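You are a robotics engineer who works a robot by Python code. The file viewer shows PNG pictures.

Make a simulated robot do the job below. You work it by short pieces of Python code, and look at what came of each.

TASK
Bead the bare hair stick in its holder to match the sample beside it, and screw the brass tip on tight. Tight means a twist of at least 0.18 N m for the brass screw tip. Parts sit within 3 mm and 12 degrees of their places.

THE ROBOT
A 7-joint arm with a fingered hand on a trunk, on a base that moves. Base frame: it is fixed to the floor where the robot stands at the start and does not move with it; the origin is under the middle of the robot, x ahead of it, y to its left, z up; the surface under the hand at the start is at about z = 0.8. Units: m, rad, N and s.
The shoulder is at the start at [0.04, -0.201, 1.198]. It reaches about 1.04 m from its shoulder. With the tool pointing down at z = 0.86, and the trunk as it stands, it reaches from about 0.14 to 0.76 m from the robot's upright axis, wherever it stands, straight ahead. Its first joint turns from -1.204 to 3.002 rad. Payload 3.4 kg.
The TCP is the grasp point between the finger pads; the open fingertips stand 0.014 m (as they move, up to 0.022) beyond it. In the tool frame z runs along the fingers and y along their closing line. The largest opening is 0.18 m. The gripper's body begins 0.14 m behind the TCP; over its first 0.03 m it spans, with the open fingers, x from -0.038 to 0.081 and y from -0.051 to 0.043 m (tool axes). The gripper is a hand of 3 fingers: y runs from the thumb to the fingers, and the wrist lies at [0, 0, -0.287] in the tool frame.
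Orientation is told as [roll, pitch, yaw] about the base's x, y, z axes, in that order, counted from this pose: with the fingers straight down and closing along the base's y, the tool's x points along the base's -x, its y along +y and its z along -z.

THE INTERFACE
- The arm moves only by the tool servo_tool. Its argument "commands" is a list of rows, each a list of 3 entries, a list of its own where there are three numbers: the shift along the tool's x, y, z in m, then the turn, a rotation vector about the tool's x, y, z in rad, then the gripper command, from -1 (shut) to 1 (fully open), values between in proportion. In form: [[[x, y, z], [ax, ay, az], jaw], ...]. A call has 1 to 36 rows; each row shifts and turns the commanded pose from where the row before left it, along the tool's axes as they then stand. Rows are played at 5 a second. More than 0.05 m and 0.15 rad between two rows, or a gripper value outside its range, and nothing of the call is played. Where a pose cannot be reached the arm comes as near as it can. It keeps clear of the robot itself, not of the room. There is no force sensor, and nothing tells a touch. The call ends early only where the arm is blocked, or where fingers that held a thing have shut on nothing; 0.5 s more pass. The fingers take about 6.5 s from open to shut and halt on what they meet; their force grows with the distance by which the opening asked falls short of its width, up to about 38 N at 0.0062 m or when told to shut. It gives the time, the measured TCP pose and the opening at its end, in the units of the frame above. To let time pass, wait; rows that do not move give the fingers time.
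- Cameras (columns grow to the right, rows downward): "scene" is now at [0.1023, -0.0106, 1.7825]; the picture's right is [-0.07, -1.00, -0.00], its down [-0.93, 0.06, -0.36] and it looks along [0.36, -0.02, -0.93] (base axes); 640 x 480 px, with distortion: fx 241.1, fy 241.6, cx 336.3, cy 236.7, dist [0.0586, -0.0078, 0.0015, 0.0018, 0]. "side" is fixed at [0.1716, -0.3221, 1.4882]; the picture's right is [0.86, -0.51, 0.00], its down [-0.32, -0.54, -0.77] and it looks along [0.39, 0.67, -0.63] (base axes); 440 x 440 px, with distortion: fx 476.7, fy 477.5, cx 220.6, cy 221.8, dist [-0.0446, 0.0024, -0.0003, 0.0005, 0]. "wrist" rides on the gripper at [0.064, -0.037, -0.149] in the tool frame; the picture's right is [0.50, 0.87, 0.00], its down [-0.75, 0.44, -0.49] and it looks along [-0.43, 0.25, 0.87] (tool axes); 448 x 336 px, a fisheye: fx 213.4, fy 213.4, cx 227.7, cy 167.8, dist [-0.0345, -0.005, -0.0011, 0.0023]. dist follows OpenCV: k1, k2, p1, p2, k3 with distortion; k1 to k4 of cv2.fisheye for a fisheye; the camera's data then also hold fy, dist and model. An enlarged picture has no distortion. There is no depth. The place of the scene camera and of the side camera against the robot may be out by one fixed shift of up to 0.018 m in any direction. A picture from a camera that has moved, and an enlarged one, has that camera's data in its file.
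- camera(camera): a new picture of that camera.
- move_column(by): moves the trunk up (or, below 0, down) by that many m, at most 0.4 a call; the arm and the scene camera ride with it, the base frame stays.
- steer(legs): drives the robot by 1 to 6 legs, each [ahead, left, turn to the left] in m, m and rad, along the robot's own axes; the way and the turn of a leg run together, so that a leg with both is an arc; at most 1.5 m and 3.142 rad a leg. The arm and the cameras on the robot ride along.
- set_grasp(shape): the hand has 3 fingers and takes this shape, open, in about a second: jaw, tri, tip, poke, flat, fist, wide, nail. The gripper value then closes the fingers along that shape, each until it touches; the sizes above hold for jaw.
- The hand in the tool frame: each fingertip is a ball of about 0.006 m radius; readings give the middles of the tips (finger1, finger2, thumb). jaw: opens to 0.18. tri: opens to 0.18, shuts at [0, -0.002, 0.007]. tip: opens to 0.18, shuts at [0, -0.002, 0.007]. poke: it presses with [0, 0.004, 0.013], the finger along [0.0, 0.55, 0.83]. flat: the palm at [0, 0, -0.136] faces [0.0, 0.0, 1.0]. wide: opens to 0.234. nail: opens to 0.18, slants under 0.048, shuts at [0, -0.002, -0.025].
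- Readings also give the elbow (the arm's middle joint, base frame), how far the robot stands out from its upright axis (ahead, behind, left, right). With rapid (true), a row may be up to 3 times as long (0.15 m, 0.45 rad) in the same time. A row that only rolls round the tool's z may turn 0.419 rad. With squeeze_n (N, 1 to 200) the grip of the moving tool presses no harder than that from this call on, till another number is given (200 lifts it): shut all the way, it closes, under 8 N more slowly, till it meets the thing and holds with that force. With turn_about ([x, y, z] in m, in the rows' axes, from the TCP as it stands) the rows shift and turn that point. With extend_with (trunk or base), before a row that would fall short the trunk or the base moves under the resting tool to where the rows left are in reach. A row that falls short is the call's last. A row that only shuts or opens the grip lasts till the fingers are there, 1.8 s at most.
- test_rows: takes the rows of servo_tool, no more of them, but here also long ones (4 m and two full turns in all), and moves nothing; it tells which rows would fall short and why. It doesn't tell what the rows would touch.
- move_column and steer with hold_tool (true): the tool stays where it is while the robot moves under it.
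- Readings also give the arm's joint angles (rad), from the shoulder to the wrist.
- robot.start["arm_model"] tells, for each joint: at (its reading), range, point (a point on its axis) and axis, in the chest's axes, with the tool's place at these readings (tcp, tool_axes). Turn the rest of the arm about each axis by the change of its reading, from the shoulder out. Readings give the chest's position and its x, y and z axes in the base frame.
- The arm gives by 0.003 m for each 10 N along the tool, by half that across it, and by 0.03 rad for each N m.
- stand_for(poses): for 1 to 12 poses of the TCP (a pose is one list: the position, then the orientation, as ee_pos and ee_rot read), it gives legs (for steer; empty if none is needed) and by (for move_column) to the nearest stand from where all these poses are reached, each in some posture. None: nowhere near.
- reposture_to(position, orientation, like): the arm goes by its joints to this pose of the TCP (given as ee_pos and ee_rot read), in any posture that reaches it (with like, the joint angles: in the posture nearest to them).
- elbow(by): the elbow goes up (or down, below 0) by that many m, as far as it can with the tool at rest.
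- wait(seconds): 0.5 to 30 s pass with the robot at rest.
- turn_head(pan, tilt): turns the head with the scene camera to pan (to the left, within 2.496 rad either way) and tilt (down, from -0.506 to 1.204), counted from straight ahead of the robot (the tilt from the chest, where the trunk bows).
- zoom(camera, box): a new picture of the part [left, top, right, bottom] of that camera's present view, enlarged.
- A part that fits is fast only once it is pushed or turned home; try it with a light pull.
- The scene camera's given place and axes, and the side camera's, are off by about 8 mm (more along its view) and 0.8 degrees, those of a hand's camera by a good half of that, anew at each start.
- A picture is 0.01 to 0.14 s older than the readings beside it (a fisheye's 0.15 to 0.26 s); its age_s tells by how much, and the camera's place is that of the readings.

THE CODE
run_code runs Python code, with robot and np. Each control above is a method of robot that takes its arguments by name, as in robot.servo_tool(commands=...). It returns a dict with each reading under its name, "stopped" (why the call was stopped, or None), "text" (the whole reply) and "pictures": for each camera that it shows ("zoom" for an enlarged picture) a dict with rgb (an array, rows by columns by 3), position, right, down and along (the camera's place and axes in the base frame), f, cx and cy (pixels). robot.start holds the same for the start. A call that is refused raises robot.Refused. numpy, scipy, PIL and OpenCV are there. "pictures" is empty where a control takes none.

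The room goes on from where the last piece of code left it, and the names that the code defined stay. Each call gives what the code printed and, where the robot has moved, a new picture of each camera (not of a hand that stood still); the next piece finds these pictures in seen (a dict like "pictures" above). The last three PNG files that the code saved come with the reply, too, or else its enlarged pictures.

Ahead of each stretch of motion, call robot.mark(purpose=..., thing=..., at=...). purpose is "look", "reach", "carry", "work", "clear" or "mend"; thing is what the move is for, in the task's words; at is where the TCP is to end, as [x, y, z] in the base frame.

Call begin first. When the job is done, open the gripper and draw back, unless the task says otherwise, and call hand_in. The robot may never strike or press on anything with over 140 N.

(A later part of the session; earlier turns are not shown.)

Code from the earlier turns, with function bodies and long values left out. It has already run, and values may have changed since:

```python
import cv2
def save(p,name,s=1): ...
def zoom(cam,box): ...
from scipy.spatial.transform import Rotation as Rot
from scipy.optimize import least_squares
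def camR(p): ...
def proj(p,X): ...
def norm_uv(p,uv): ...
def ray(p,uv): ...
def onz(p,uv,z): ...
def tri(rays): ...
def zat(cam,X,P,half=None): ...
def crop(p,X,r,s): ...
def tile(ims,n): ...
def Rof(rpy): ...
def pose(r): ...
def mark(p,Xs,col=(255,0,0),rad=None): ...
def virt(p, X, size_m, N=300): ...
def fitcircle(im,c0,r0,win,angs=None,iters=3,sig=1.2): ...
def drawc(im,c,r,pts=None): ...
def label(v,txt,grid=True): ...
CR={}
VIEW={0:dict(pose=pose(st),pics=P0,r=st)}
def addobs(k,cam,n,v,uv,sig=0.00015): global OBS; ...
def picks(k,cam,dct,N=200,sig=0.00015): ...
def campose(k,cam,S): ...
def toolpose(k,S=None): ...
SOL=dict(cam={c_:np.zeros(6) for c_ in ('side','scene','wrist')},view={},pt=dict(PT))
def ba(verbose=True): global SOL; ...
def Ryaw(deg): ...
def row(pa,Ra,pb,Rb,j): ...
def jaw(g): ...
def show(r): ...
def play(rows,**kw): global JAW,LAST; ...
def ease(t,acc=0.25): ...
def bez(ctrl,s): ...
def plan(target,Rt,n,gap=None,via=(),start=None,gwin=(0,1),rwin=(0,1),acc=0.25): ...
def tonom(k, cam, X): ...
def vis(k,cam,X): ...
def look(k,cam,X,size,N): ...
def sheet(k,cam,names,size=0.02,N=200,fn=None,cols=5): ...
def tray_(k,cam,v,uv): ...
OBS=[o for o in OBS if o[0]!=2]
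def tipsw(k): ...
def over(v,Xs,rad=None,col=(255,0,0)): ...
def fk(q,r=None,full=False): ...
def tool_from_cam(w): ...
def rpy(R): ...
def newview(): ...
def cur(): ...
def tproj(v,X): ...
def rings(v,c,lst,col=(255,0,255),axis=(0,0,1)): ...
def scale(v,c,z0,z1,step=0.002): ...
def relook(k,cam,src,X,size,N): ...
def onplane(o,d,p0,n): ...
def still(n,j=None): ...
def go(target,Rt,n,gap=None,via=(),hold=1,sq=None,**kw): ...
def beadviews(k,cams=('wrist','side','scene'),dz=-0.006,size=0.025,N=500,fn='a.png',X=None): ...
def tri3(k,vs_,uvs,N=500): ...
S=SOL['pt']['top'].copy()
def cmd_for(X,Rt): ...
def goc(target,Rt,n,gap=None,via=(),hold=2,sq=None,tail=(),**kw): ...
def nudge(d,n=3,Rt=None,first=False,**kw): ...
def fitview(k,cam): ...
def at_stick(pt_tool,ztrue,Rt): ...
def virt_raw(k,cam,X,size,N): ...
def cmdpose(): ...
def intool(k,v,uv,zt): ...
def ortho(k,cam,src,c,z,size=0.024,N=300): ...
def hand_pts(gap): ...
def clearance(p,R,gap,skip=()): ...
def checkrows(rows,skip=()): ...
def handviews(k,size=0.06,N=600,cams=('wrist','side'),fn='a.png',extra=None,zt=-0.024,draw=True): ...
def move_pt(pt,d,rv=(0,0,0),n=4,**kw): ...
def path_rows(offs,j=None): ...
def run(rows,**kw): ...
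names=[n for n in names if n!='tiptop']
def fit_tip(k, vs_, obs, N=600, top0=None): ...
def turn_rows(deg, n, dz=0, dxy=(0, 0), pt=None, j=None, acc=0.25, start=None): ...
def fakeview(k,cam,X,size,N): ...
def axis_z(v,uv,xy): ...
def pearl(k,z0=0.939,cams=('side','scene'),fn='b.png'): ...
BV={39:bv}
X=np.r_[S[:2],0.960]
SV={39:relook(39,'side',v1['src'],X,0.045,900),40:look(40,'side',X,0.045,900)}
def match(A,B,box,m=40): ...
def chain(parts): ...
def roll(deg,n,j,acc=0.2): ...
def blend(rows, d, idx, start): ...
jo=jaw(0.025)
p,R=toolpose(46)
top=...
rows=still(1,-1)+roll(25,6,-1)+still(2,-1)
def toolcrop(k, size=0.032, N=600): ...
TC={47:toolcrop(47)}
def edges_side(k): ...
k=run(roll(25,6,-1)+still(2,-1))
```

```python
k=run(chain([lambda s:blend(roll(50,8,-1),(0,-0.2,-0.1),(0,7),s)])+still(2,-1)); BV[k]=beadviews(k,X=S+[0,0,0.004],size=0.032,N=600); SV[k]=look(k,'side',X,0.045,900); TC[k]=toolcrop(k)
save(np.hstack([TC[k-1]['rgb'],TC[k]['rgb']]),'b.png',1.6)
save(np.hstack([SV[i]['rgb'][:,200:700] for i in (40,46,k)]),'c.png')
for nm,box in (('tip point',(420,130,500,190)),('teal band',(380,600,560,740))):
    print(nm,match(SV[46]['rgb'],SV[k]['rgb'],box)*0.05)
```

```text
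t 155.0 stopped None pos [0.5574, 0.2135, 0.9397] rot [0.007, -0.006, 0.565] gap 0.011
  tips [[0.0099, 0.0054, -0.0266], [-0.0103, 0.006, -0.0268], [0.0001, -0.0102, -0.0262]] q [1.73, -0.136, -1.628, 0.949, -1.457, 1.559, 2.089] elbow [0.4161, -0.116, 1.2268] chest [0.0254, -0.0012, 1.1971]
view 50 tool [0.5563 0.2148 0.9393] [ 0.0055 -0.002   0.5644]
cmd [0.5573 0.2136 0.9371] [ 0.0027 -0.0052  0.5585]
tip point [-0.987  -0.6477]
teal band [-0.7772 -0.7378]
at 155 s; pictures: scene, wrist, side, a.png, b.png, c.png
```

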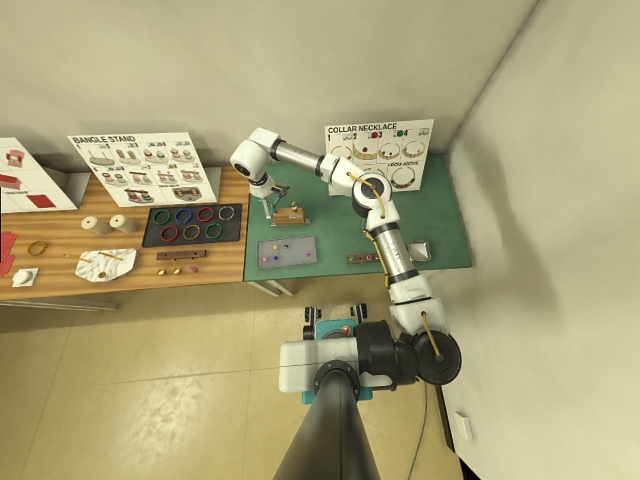

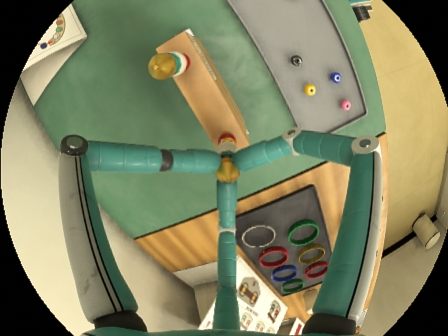

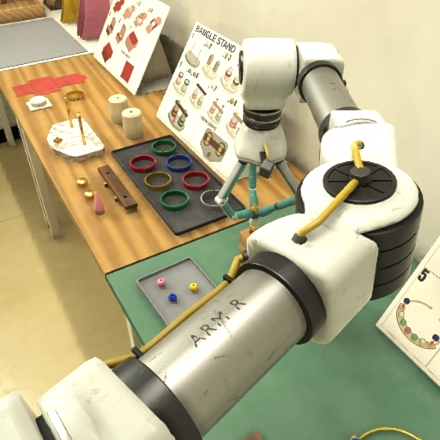

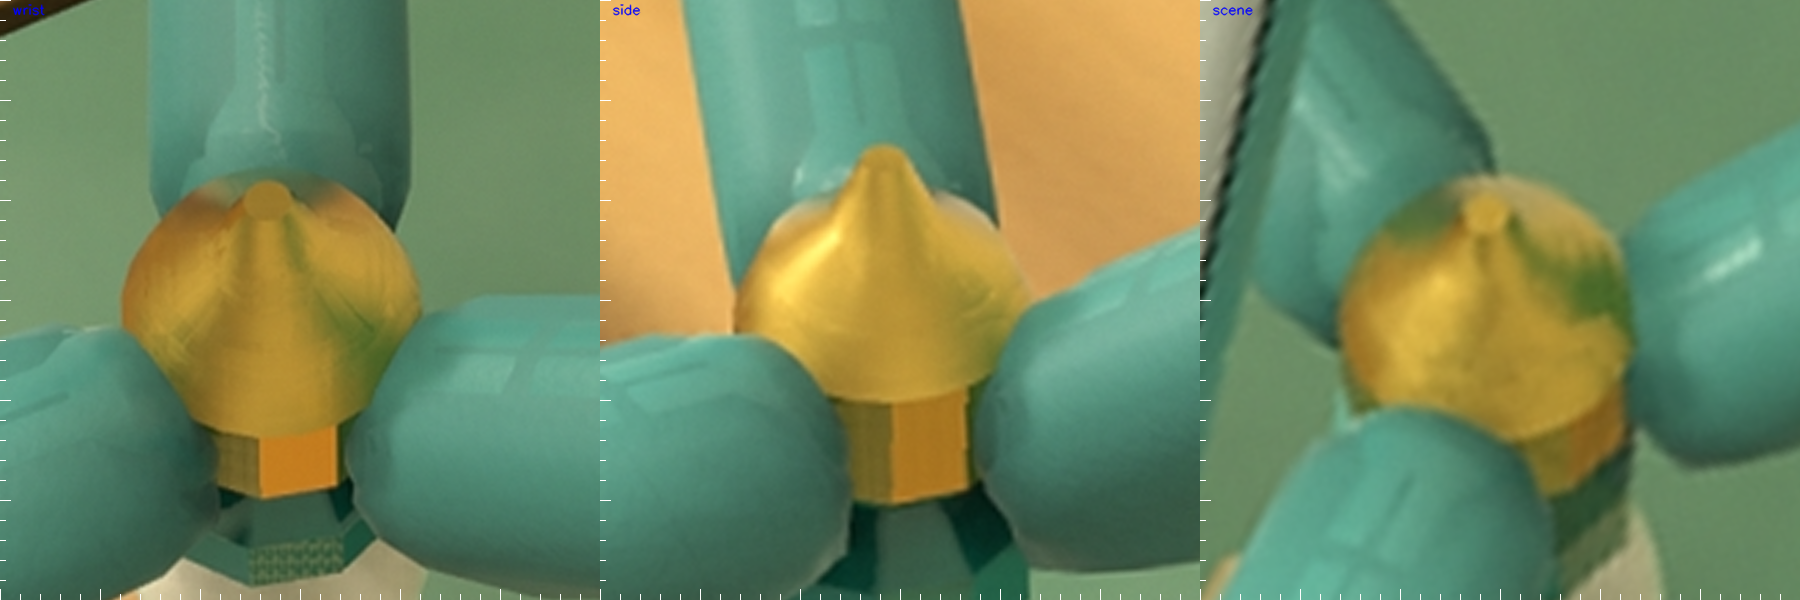

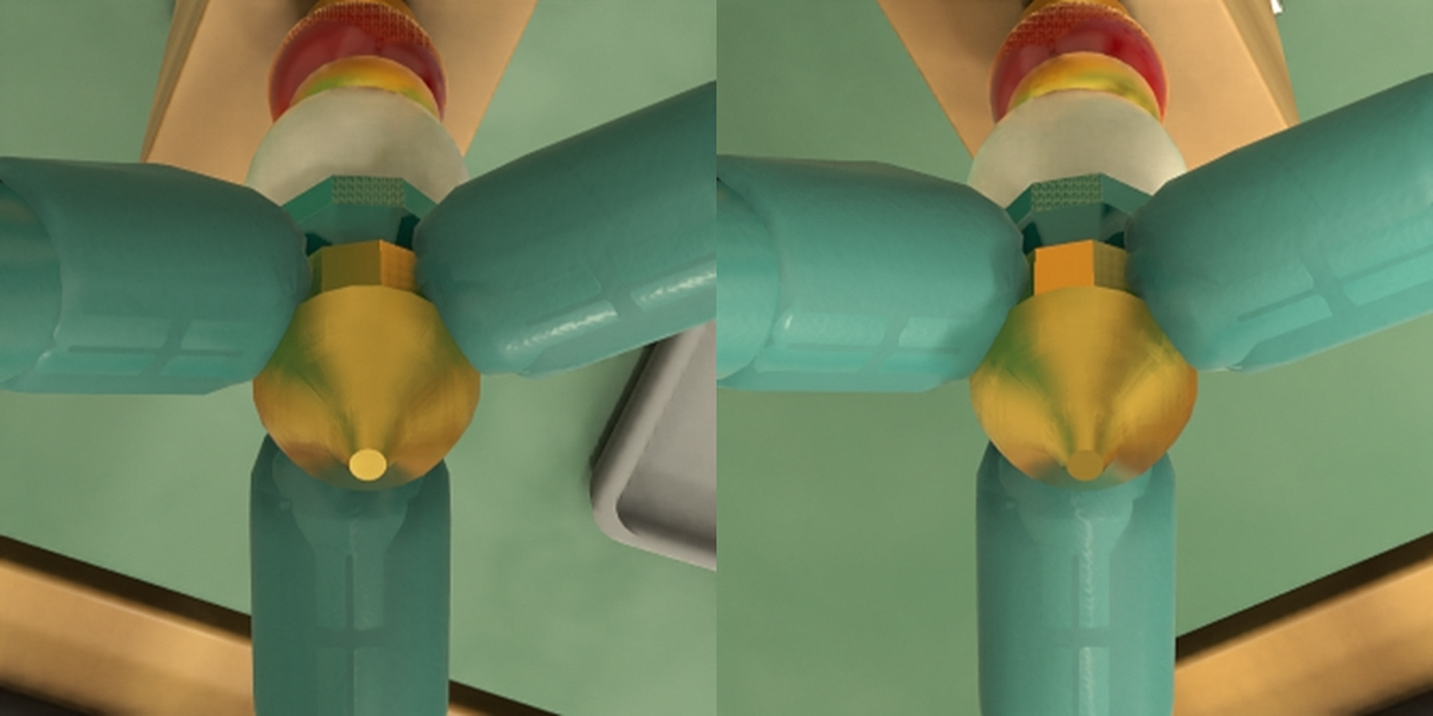

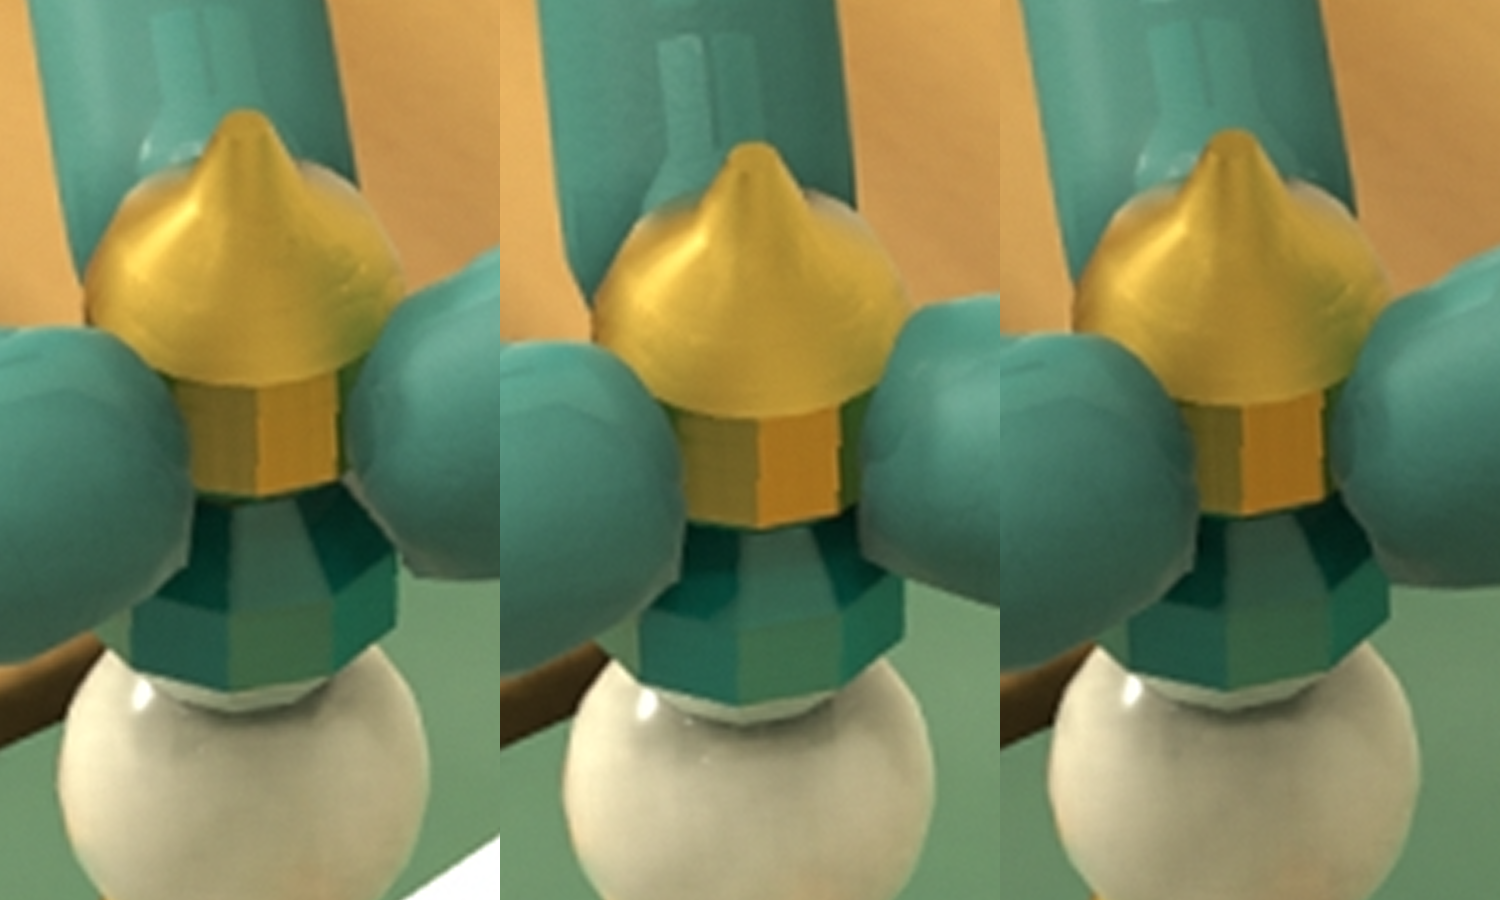

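```python
def autopick(k,ref,cam='wrist',half=45,m=45,verbose=False):
    # template-match the calibration points of view k against the picks of view ref
    for (kk,c_,n,dc,sig) in [o for o in OBS if o[0]==ref and o[1]==cam]:
        if (ref,cam,n) not in CR or not vis(k,cam,SOL['pt'][n]): continue
        A=CR[ref,cam,n]; pr=VIEW[ref]['pics'][cam]; uv=proj(A,pr['position']+camR(pr)@dc)[0]
        if (k,cam,n) not in CR: CR[k,cam,n]=look(k,cam,SOL['pt'][n],0.02,200)
        B=CR[k,cam,n]; pad=lambda im:cv2.copyMakeBorder(im,60,60,60,60,cv2.BORDER_REPLICATE)
        x,y=np.round(uv).astype(int)+60
        d=match(pad(A['rgb']),pad(B['rgb']),(x-half,y-half,x+half,y+half),m=m)
        addobs(k,cam,n,B,uv+d,sig)
        if verbose: print(n,uv+d)
def relfit(k,ref):
    # pose of view k against view ref from shared points, no pose prior
    o0,R0_=campose(ref,'wrist',SOL); A={o[2]:o[3] for o in OBS if o[:2]==(ref,'wrist')}; B={o[2]:o[3] for o in OBS if o[:2]==(k,'wrist')}
    ns=[n for n in A if n in B]; Xs={n:o0+R0_@A[n]*np.linalg.norm(SOL['pt'][n]-o0) for n in ns}; c0=toolpose(ref)[0]
    def res(x):
        E=Rot.from_rotvec(x[3:]).as_matrix(); o=c0+E@(o0-c0)+x[:3]; R=E@R0_; out=[]
        for n in ns:
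            Xc=R.T@(Xs[n]-o); out.append((Xc-B[n]*np.linalg.norm(Xc))/0.00005)
        return np.concatenate(out)
    s=least_squares(res,np.zeros(6),x_scale=0.001,loss='soft_l1'); sd=np.sqrt(np.diag(np.linalg.inv(s.jac.T@s.jac)))
    print(k,'vs',ref,'shift mm',s.x[:3]*1000,'turn mrad',s.x[3:]*1000,'sd',sd[3:]*1000,'res',np.linalg.norm(s.fun.reshape(-1,3),axis=1).round(1)); return s.x
autopick(50,40,verbose=True); fitview(50,'wrist'); relfit(50,40)
autopick(36,40); relfit(36,40)
autopick(46,35); relfit(46,35); autopick(39,35); relfit(39,35)
for kk in range(33,51): print(kk,'reading-cmd',round(((VIEW[kk]['r']['ee_rot'][2]-rpy(VIEW[kk]['cmd'][1])[2]))*1000,1),'cam-cmd',round((rpy(VIEW[kk]['pose'][1])[2]-rpy(VIEW[kk]['cmd'][1])[2])*1000,1),VIEW[kk]['pics']['wrist']['age_s'])
```

```text
h_pink [110.625   90.9732]
h_yellow [106.7003  89.8435]
h_blue [110.3679  89.7991]
h_black [109.0331  90.5245]
stop [100.958  109.3251]
cFR [104.9186 108.4481]
cNR [108.6585 102.9909]
pN [109.1854 112.6986]
fit 50 wrist [ 0.3671 -0.1593  0.066  -2.692  -0.1038  6.2124] res [0.6 0.3 0.5 0.7 1.3 0.5 3.4 1.9]
50 vs 40 shift mm [-0.3632 -0.6293 -0.3994] turn mrad [5.2376 4.7871 0.336 ] sd [0.3853 0.5552 0.2589] res [0.8 0.7 1.4 0.6 0.8 0.3 6.7 0.5]
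36 vs 40 shift mm [-0.572  -0.0713  2.8359] turn mrad [-3.329   0.2008  2.3429] sd [0.3779 0.4962 0.2533] res [1.5 1.6 0.1 0.3 0.6 0.6 1.7 0.3]
Traceback (most recent call last):
  File "code94", line 25, in <module>
    autopick(46,35); relfit(46,35); autopick(39,35); relfit(39,35)
    ~~~~~~~~^^^^^^^
  File "code94", line 9, in autopick
    d=match(pad(A['rgb']),pad(B['rgb']),(x-half,y-half,x+half,y+half),m=m)
  File "code85", line 9, in match
    return np.array([ix-m+sub(*r[iy,ix-1:ix+2]),iy-m+sub(*r[iy-1:iy+2,ix])])
                                                     ~~~^^^^^^^^^^^^^^^^^^
TypeError: match.<locals>.<lambda>() missing 3 required positional arguments: 'l', 'c', and 'r_'
at 155 s; pictures: 934_zoom.png, 935_zoom.png, 936_zoom.png
```

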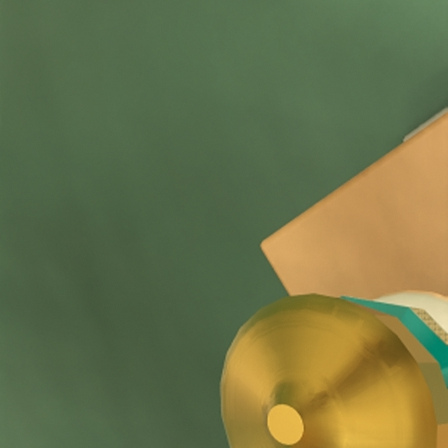

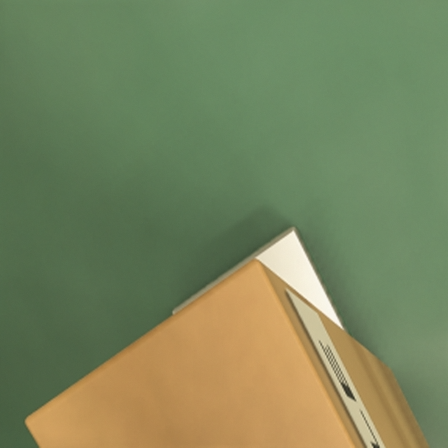

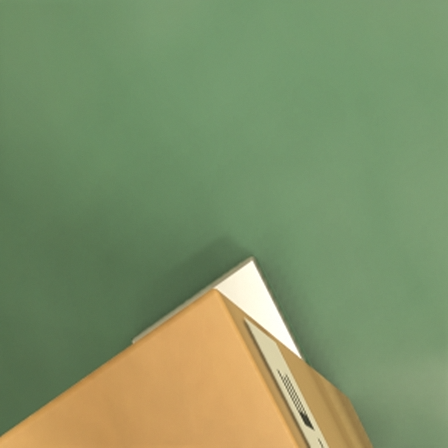

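```python
k=run(chain([lambda s:blend(roll(45,7,-1),(0.4,-0.4,-0.1),(0,6),s)])+still(3,-1),squeeze_n=13); BV[k]=beadviews(k,X=S+[0,0,0.004],size=0.032,N=600); SV[k]=look(k,'side',X,0.045,900); TC[k]=toolcrop(k)
def farcrops(): return [zoom('wrist',[cx-37,cy-37,cx+37,cy+37]) for cx,cy in ((110,60),(224,45),(320,70),(120,230),(310,230),(170,270),(280,280))]
FC={k:farcrops()}
save(np.hstack([TC[k-1]['rgb'],TC[k]['rgb']]),'b.png',1.6)
```

```text
t 157.1 stopped None pos [0.5569, 0.2142, 0.9403] rot [0.002, 0.001, -0.223] gap 0.0111
  tips [[0.0099, 0.0054, -0.0266], [-0.0103, 0.006, -0.0268], [0.0001, -0.0102, -0.0262]] q [1.74, -0.138, -1.646, 0.949, -1.44, 1.552, 2.876] elbow [0.4152, -0.1175, 1.2303] chest [0.0266, -0.0012, 1.1973]
view 51 tool [0.5565 0.212  0.9392] [ 0.0026  0.002  -0.2243]
cmd [0.5577 0.2132 0.937 ] [ 0.0055 -0.0018 -0.2269]
at 157 s; pictures: scene, wrist, side, a.png, b.png
```

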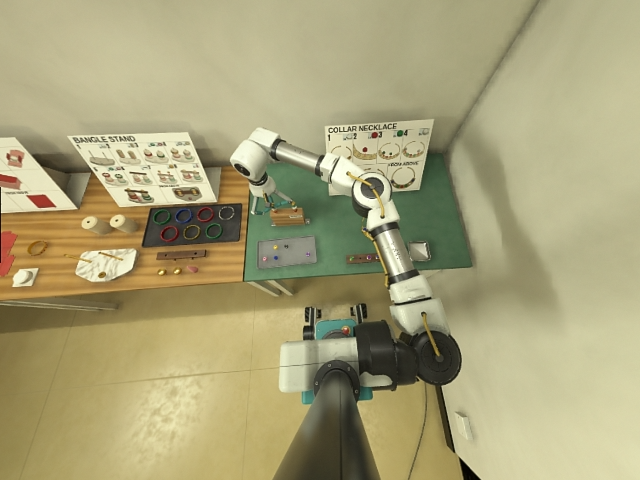

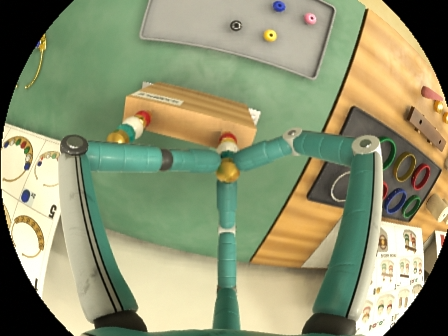

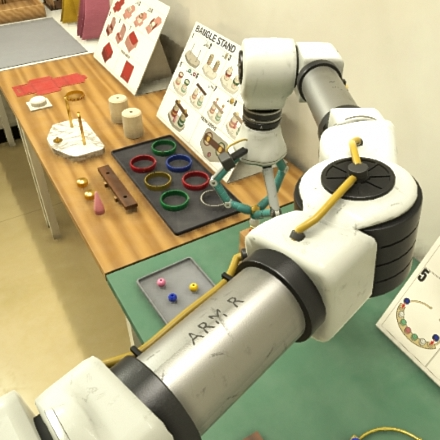

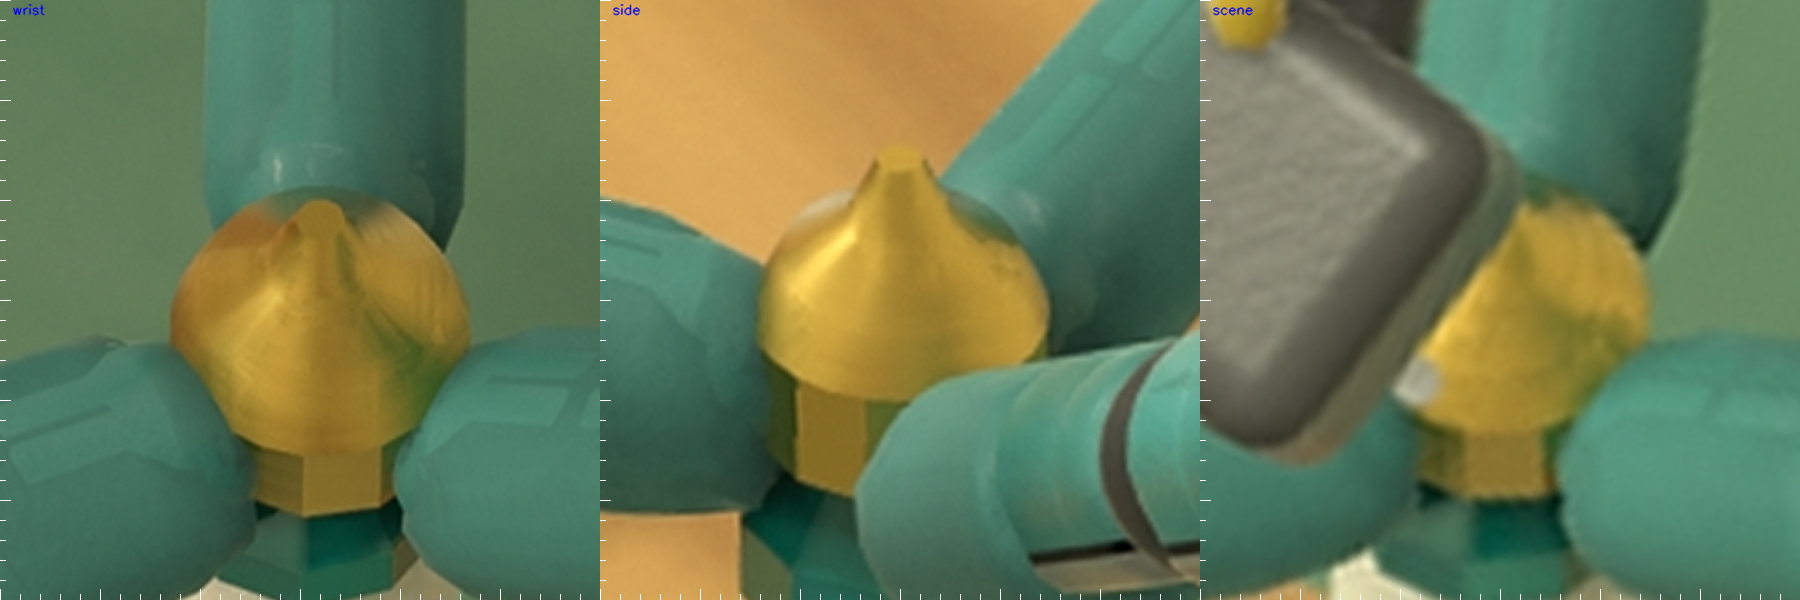

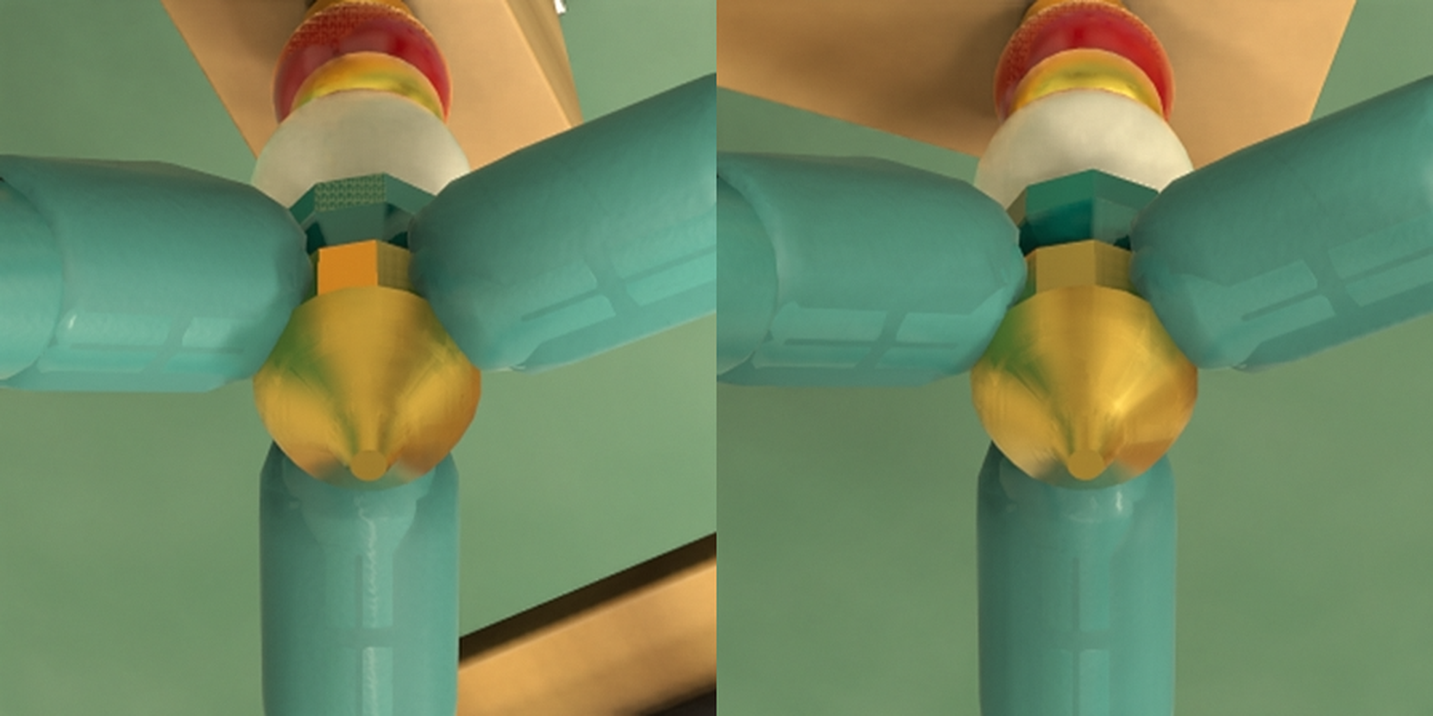

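```python
k=run(still(1,jo)); BV[k]=beadviews(k,X=S+[0,0,0.0],size=0.036,N=600); SV[k]=look(k,'side',X,0.045,900); TC[k]=toolcrop(k); FC[k]=farcrops()
def spring(k,ref):
    o0,R0_=campose(ref,'wrist',SOL); c0=toolpose(ref)[0]; Xs=[];Ds=[]
    for A,B in zip(FC[ref],FC[k]):
        ga,gb=[cv2.GaussianBlur(cv2.cvtColor(x['rgb'],cv2.COLOR_RGB2GRAY),(0,0),1.2) for x in (A,B)]
        gb=np.clip(gb*(ga.mean()/gb.mean()),0,255).astype(np.uint8)
        pa=cv2.goodFeaturesToTrack(ga,40,0.15,15,blockSize=9)
        if pa is None: continue
        pb,ok,er=cv2.calcOpticalFlowPyrLK(ga,gb,pa,None,winSize=(31,31),maxLevel=2)
        for u,v,o_,e_ in zip(pa[:,0],pb[:,0],ok[:,0],er[:,0]):
            if not o_ or e_>6 or np.linalg.norm(u-v)>25: continue
            da=np.r_[norm_uv(A,u)[0],1]; db=np.r_[norm_uv(B,v)[0],1]; d=R0_@da
            if d[2]>-0.2: continue
            Xs.append(o0+d*(0.83-o0[2])/d[2]); Ds.append(db/np.linalg.norm(db))
    Xs=np.array(Xs);Ds=np.array(Ds)
    def res(x):
        E=Rot.from_rotvec(x[3:]).as_matrix(); o=c0+E@(o0-c0)+x[:3]; Xc=(Xs-o)@(E@R0_)
        return np.r_[((Xc/np.linalg.norm(Xc,axis=1)[:,None]-Ds)/0.0002).ravel(),x[:3]/0.0005]
    s=least_squares(res,np.zeros(6),x_scale=0.001,loss='soft_l1'); s=least_squares(res,s.x,x_scale=0.001,loss='cauchy')
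    print(k,'vs',ref,'n',len(Xs),'shift mm',s.x[:3]*1000,'turn mrad',s.x[3:]*1000,'median res',np.median(abs(s.fun)),'sd yaw',np.sqrt(np.linalg.inv(s.jac.T@s.jac)[5,5])*1000); return s.x
spring(k,k-1)
```

```text
t 158.3 stopped None pos [0.5571, 0.2139, 0.9404] rot [0.004, 0.003, -0.223] gap 0.0259
  tips [[0.0163, 0.0087, -0.0248], [-0.0159, 0.0097, -0.025], [-0.0006, -0.0192, -0.0248]] q [1.74, -0.136, -1.646, 0.949, -1.44, 1.552, 2.876] elbow [0.4152, -0.1175, 1.2303] chest [0.0266, -0.0012, 1.1973]
view 52 tool [0.5568 0.2117 0.9391] [ 0.0028  0.0025 -0.2246]
cmd [0.5577 0.2132 0.937 ] [ 0.0055 -0.0018 -0.2269]
52 vs 51 n 25 shift mm [ 0.3686 -0.485   0.14  ] turn mrad [ 0.4288  1.0836 -1.2275] median res 0.5911046531765617 sd yaw 0.1448552406716261
at 158 s; pictures: scene, wrist, side, a.png
```

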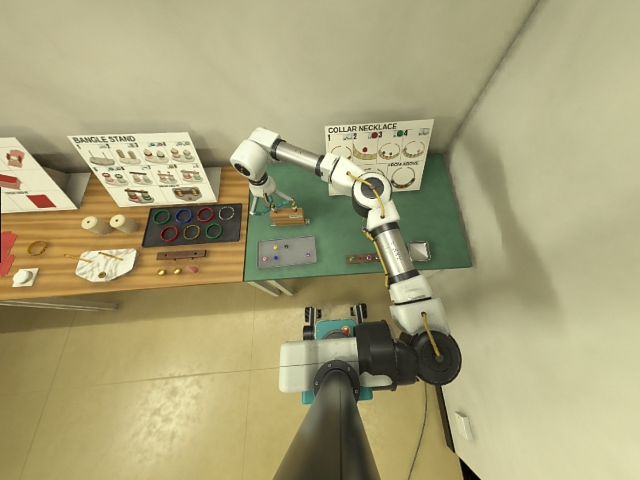

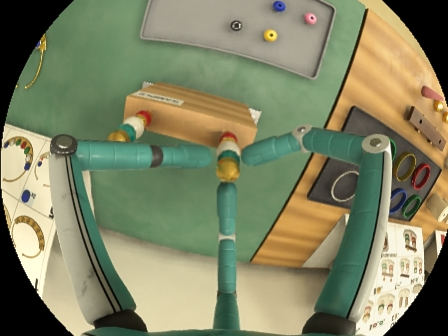

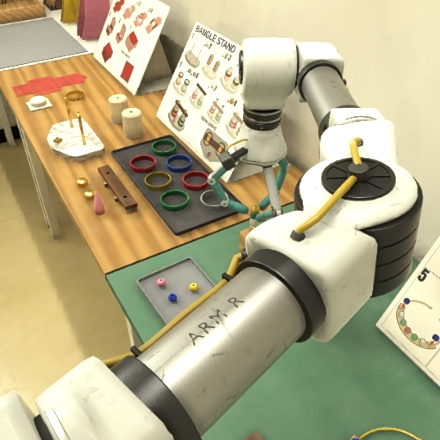

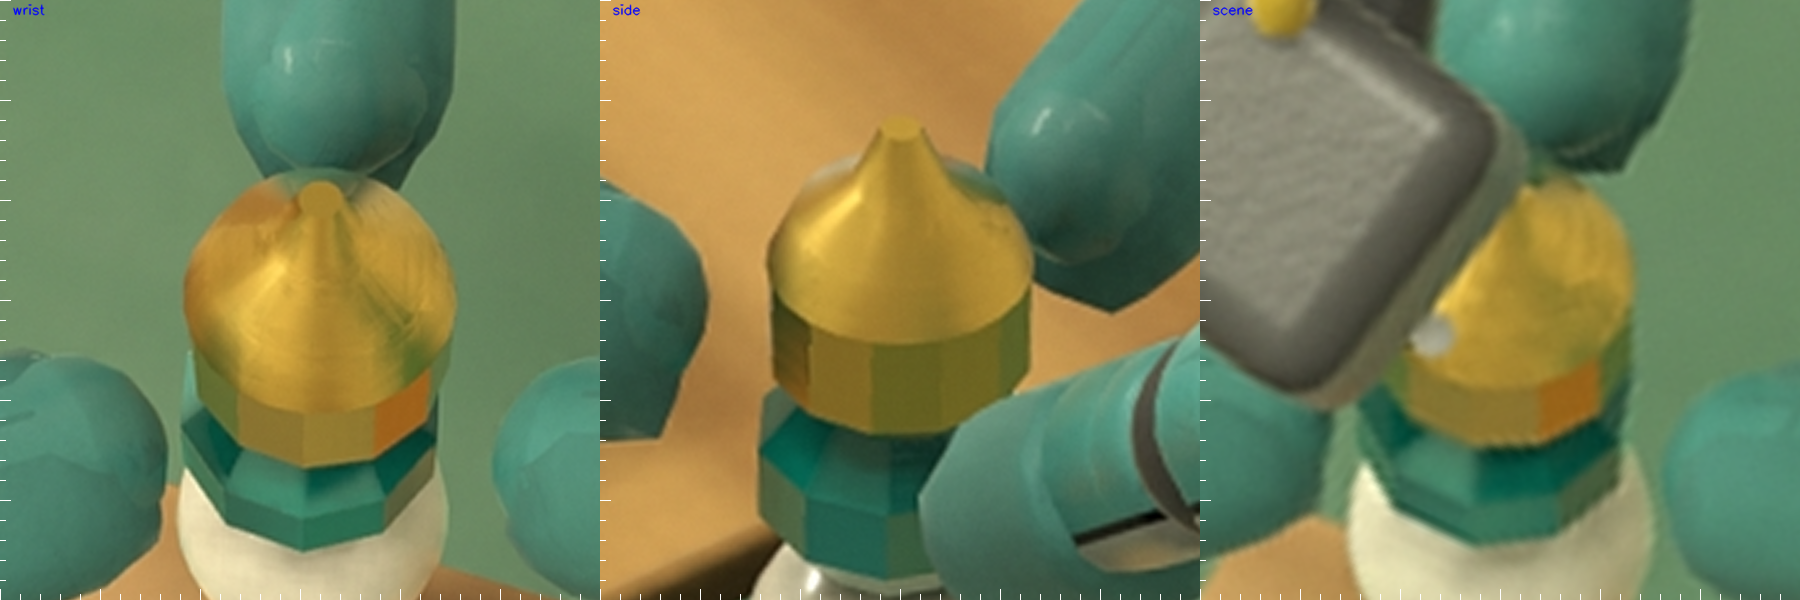

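```python
rows=chain([lambda s:blend(roll(-308,18,jo),(-0.3,0.5,0.9),(0,17),s)])+still(1,jo)+still(1,-1)
k=run(rows,squeeze_n=13); TC[k]=toolcrop(k); BV[k]=beadviews(k,X=S+[0,0,0.004],size=0.032,N=600,fn='c.png')
rows=chain([lambda s:blend(roll(45,7,-1),(0,0,-1.0),(0,1),s)])+still(2,-1)
k=run(rows); BV[k]=beadviews(k,X=S+[0,0,0.004],size=0.032,N=600); SV[k]=look(k,'side',X,0.045,900); TC[k]=toolcrop(k)
save(np.hstack([TC[k-1]['rgb'],TC[k]['rgb']]),'b.png',1.6)
```

```text
t 163.8 stopped None pos [0.5561, 0.2135, 0.9414] rot [0.001, 0.006, -1.137] gap 0.0122
  tips [[0.0109, 0.0065, -0.0244], [-0.0095, 0.0068, -0.0258], [-0.0002, -0.0109, -0.0261]] q [1.698, -0.138, -1.567, 0.946, -1.522, 1.595, -2.489] elbow [0.4144, -0.1162, 1.22] chest [0.0267, -0.0012, 1.1973]
view 53 tool [0.555  0.2138 0.94  ] [ 0.0014  0.0063 -1.1383]
cmd [0.5574 0.2137 0.9379] [ 0.0048  0.0033 -1.1345]
t 165.8 stopped None pos [0.5557, 0.2135, 0.9411] rot [0.001, 0.007, -1.914] gap 0.0116
  tips [[0.0107, 0.0057, -0.0253], [-0.0095, 0.0068, -0.0258], [-0.0002, -0.0109, -0.0261]] q [1.703, -0.136, -1.576, 0.953, -1.517, 1.588, -1.709] elbow [0.4188, -0.1187, 1.2205] chest [0.0266, -0.0011, 1.1973]
view 54 tool [0.5552 0.2153 0.9394] [ 0.      0.0082 -1.915 ]
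cmd [0.5574 0.2137 0.9369] [ 0.0011  0.0057 -1.9199]
at 166 s; pictures: scene, wrist, side, c.png, a.png, b.png
```

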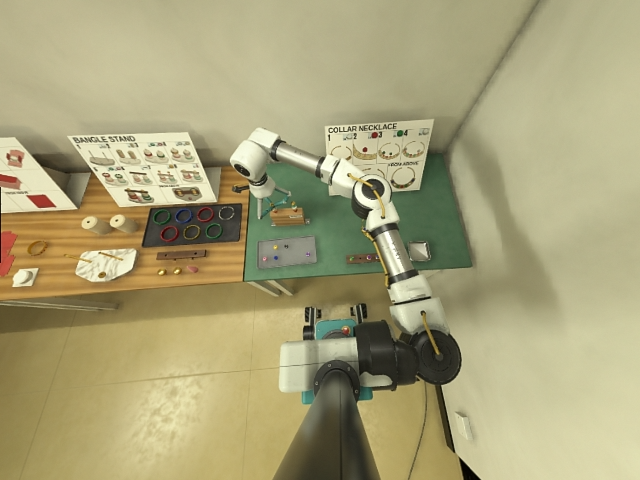

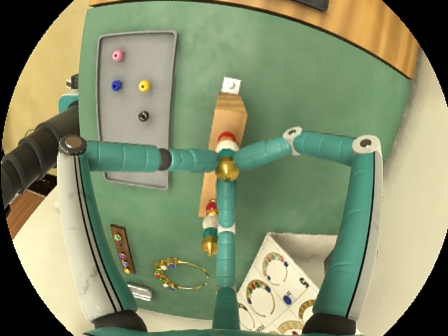

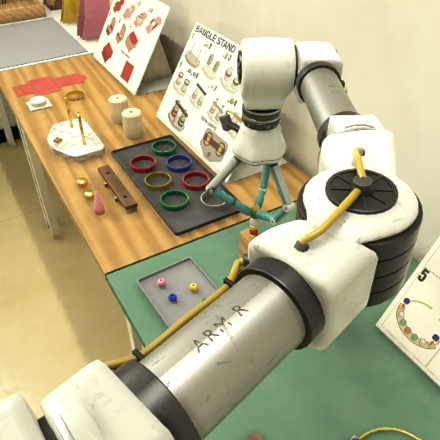

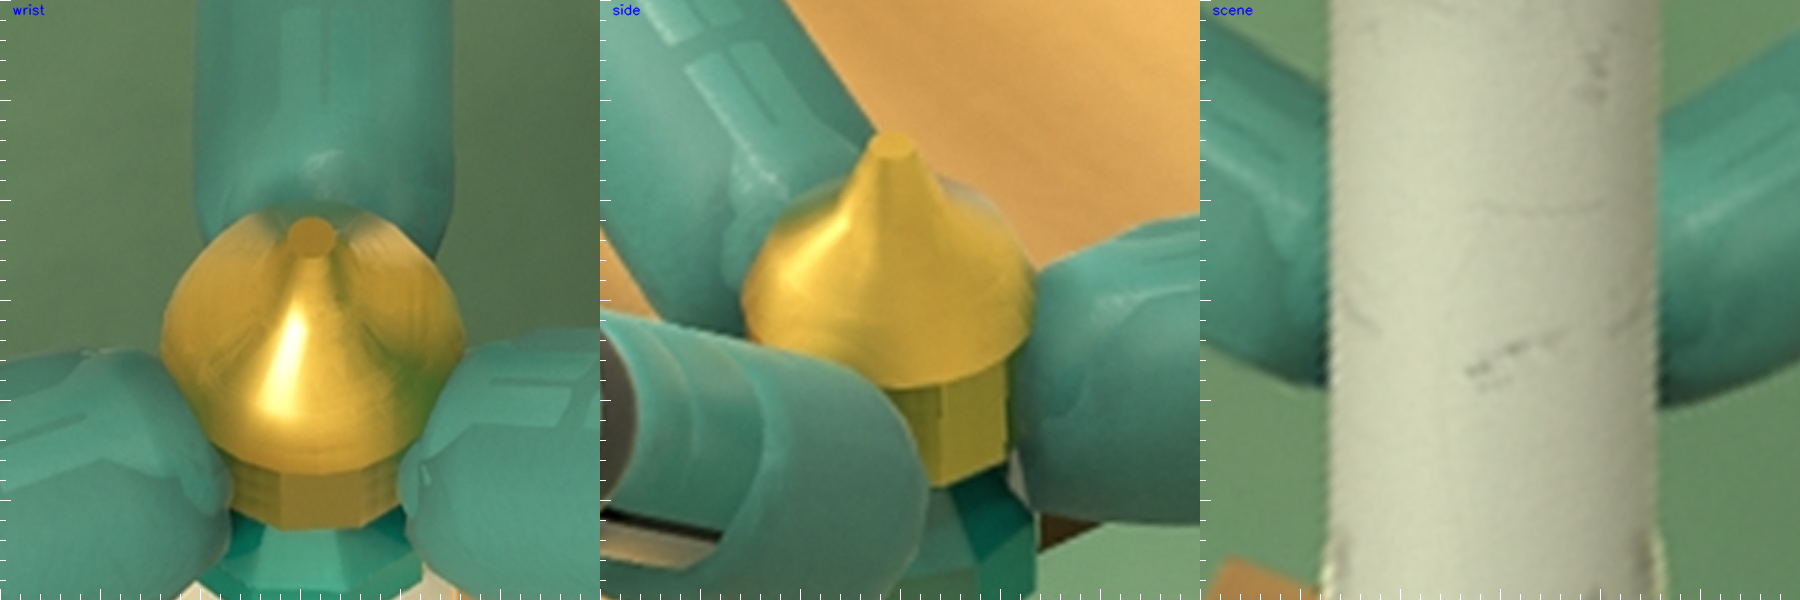

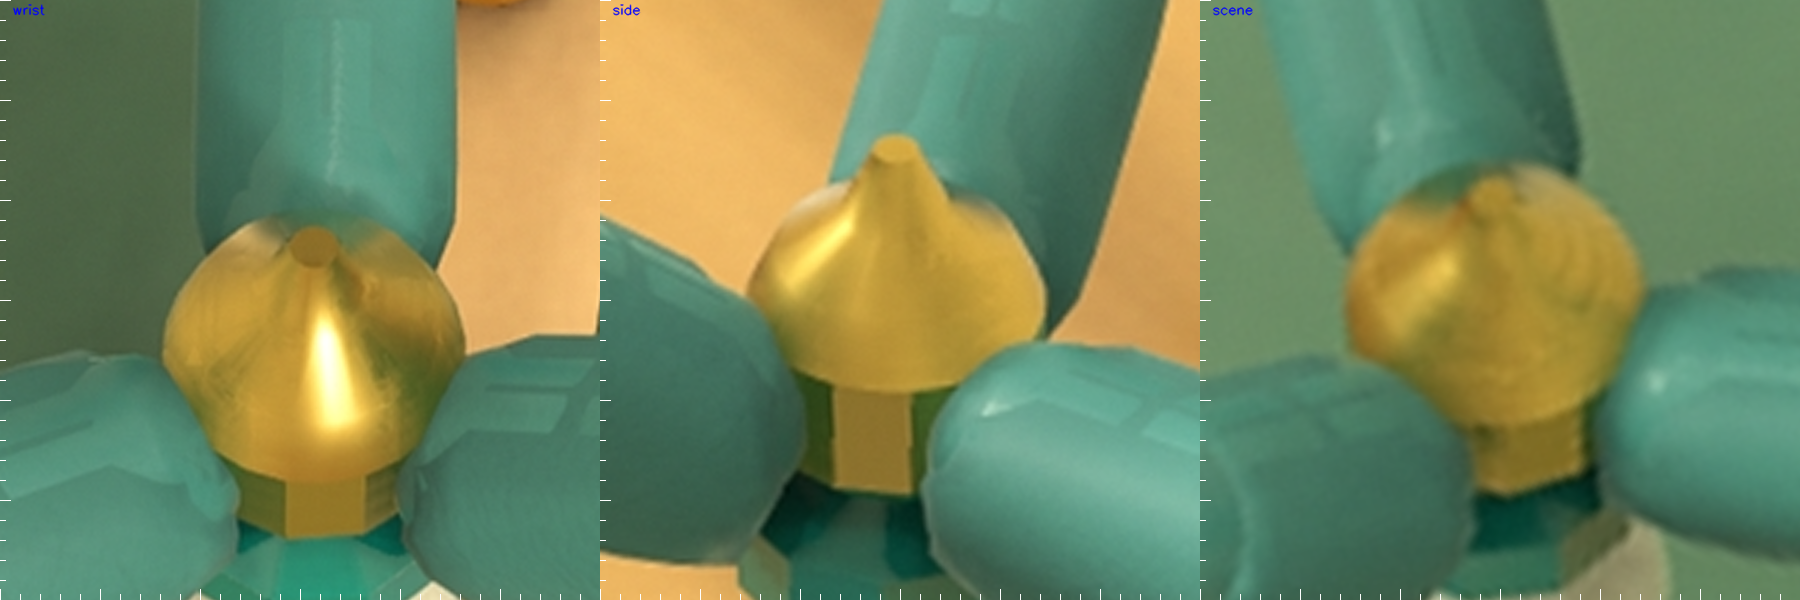

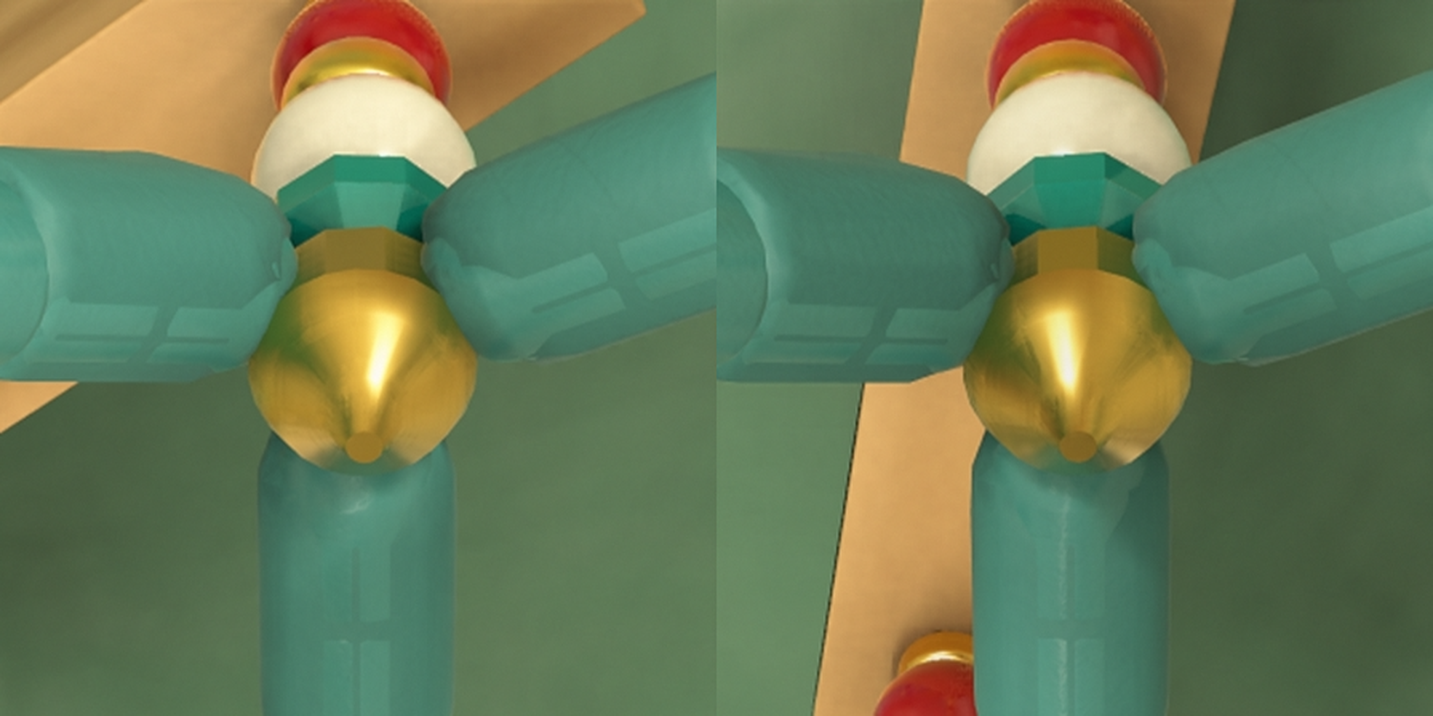

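```python
rows=chain([lambda s:blend(roll(105,11,-1),(0,0.1,-0.6),(0,1),s)])+still(3,-1)
k=run(rows); BV[k]=beadviews(k,X=S+[0,0,0.004],size=0.032,N=600); SV[k]=look(k,'side',X,0.045,900); TC[k]=toolcrop(k); FC[k]=farcrops()
save(np.hstack([TC[k-1]['rgb'],TC[k]['rgb']]),'b.png',1.6)
save(np.hstack([SV[i]['rgb'][:,200:700] for i in (46,54,k)]),'c.png')
for nm,box in (('tip point',(420,130,500,190)),('teal band',(380,600,560,740))):
    print(nm,match(SV[46]['rgb'],SV[k]['rgb'],box)*0.05)
```

```text
t 168.9 stopped None pos [0.5572, 0.2146, 0.9408] rot [-0.003, 0.003, 2.536] gap 0.0117
  tips [[0.0115, 0.0064, -0.0258], [-0.0095, 0.0068, -0.0258], [-0.0002, -0.0109, -0.0261]] q [1.714, -0.14, -1.599, 0.948, -1.496, 1.58, 0.122] elbow [0.4167, -0.1152, 1.2237] chest [0.0266, -0.0011, 1.1973]
view 55 tool [0.5551 0.2138 0.9389] [-0.0024  0.0042  2.5363]
cmd [0.5574 0.2138 0.9363] [-0.0058 -0.0004  2.5307]
tip point [0.6342 0.2096]
teal band [ 0.4176 -0.2163]
at 169 s; pictures: scene, wrist, side, a.png, b.png, c.png
```

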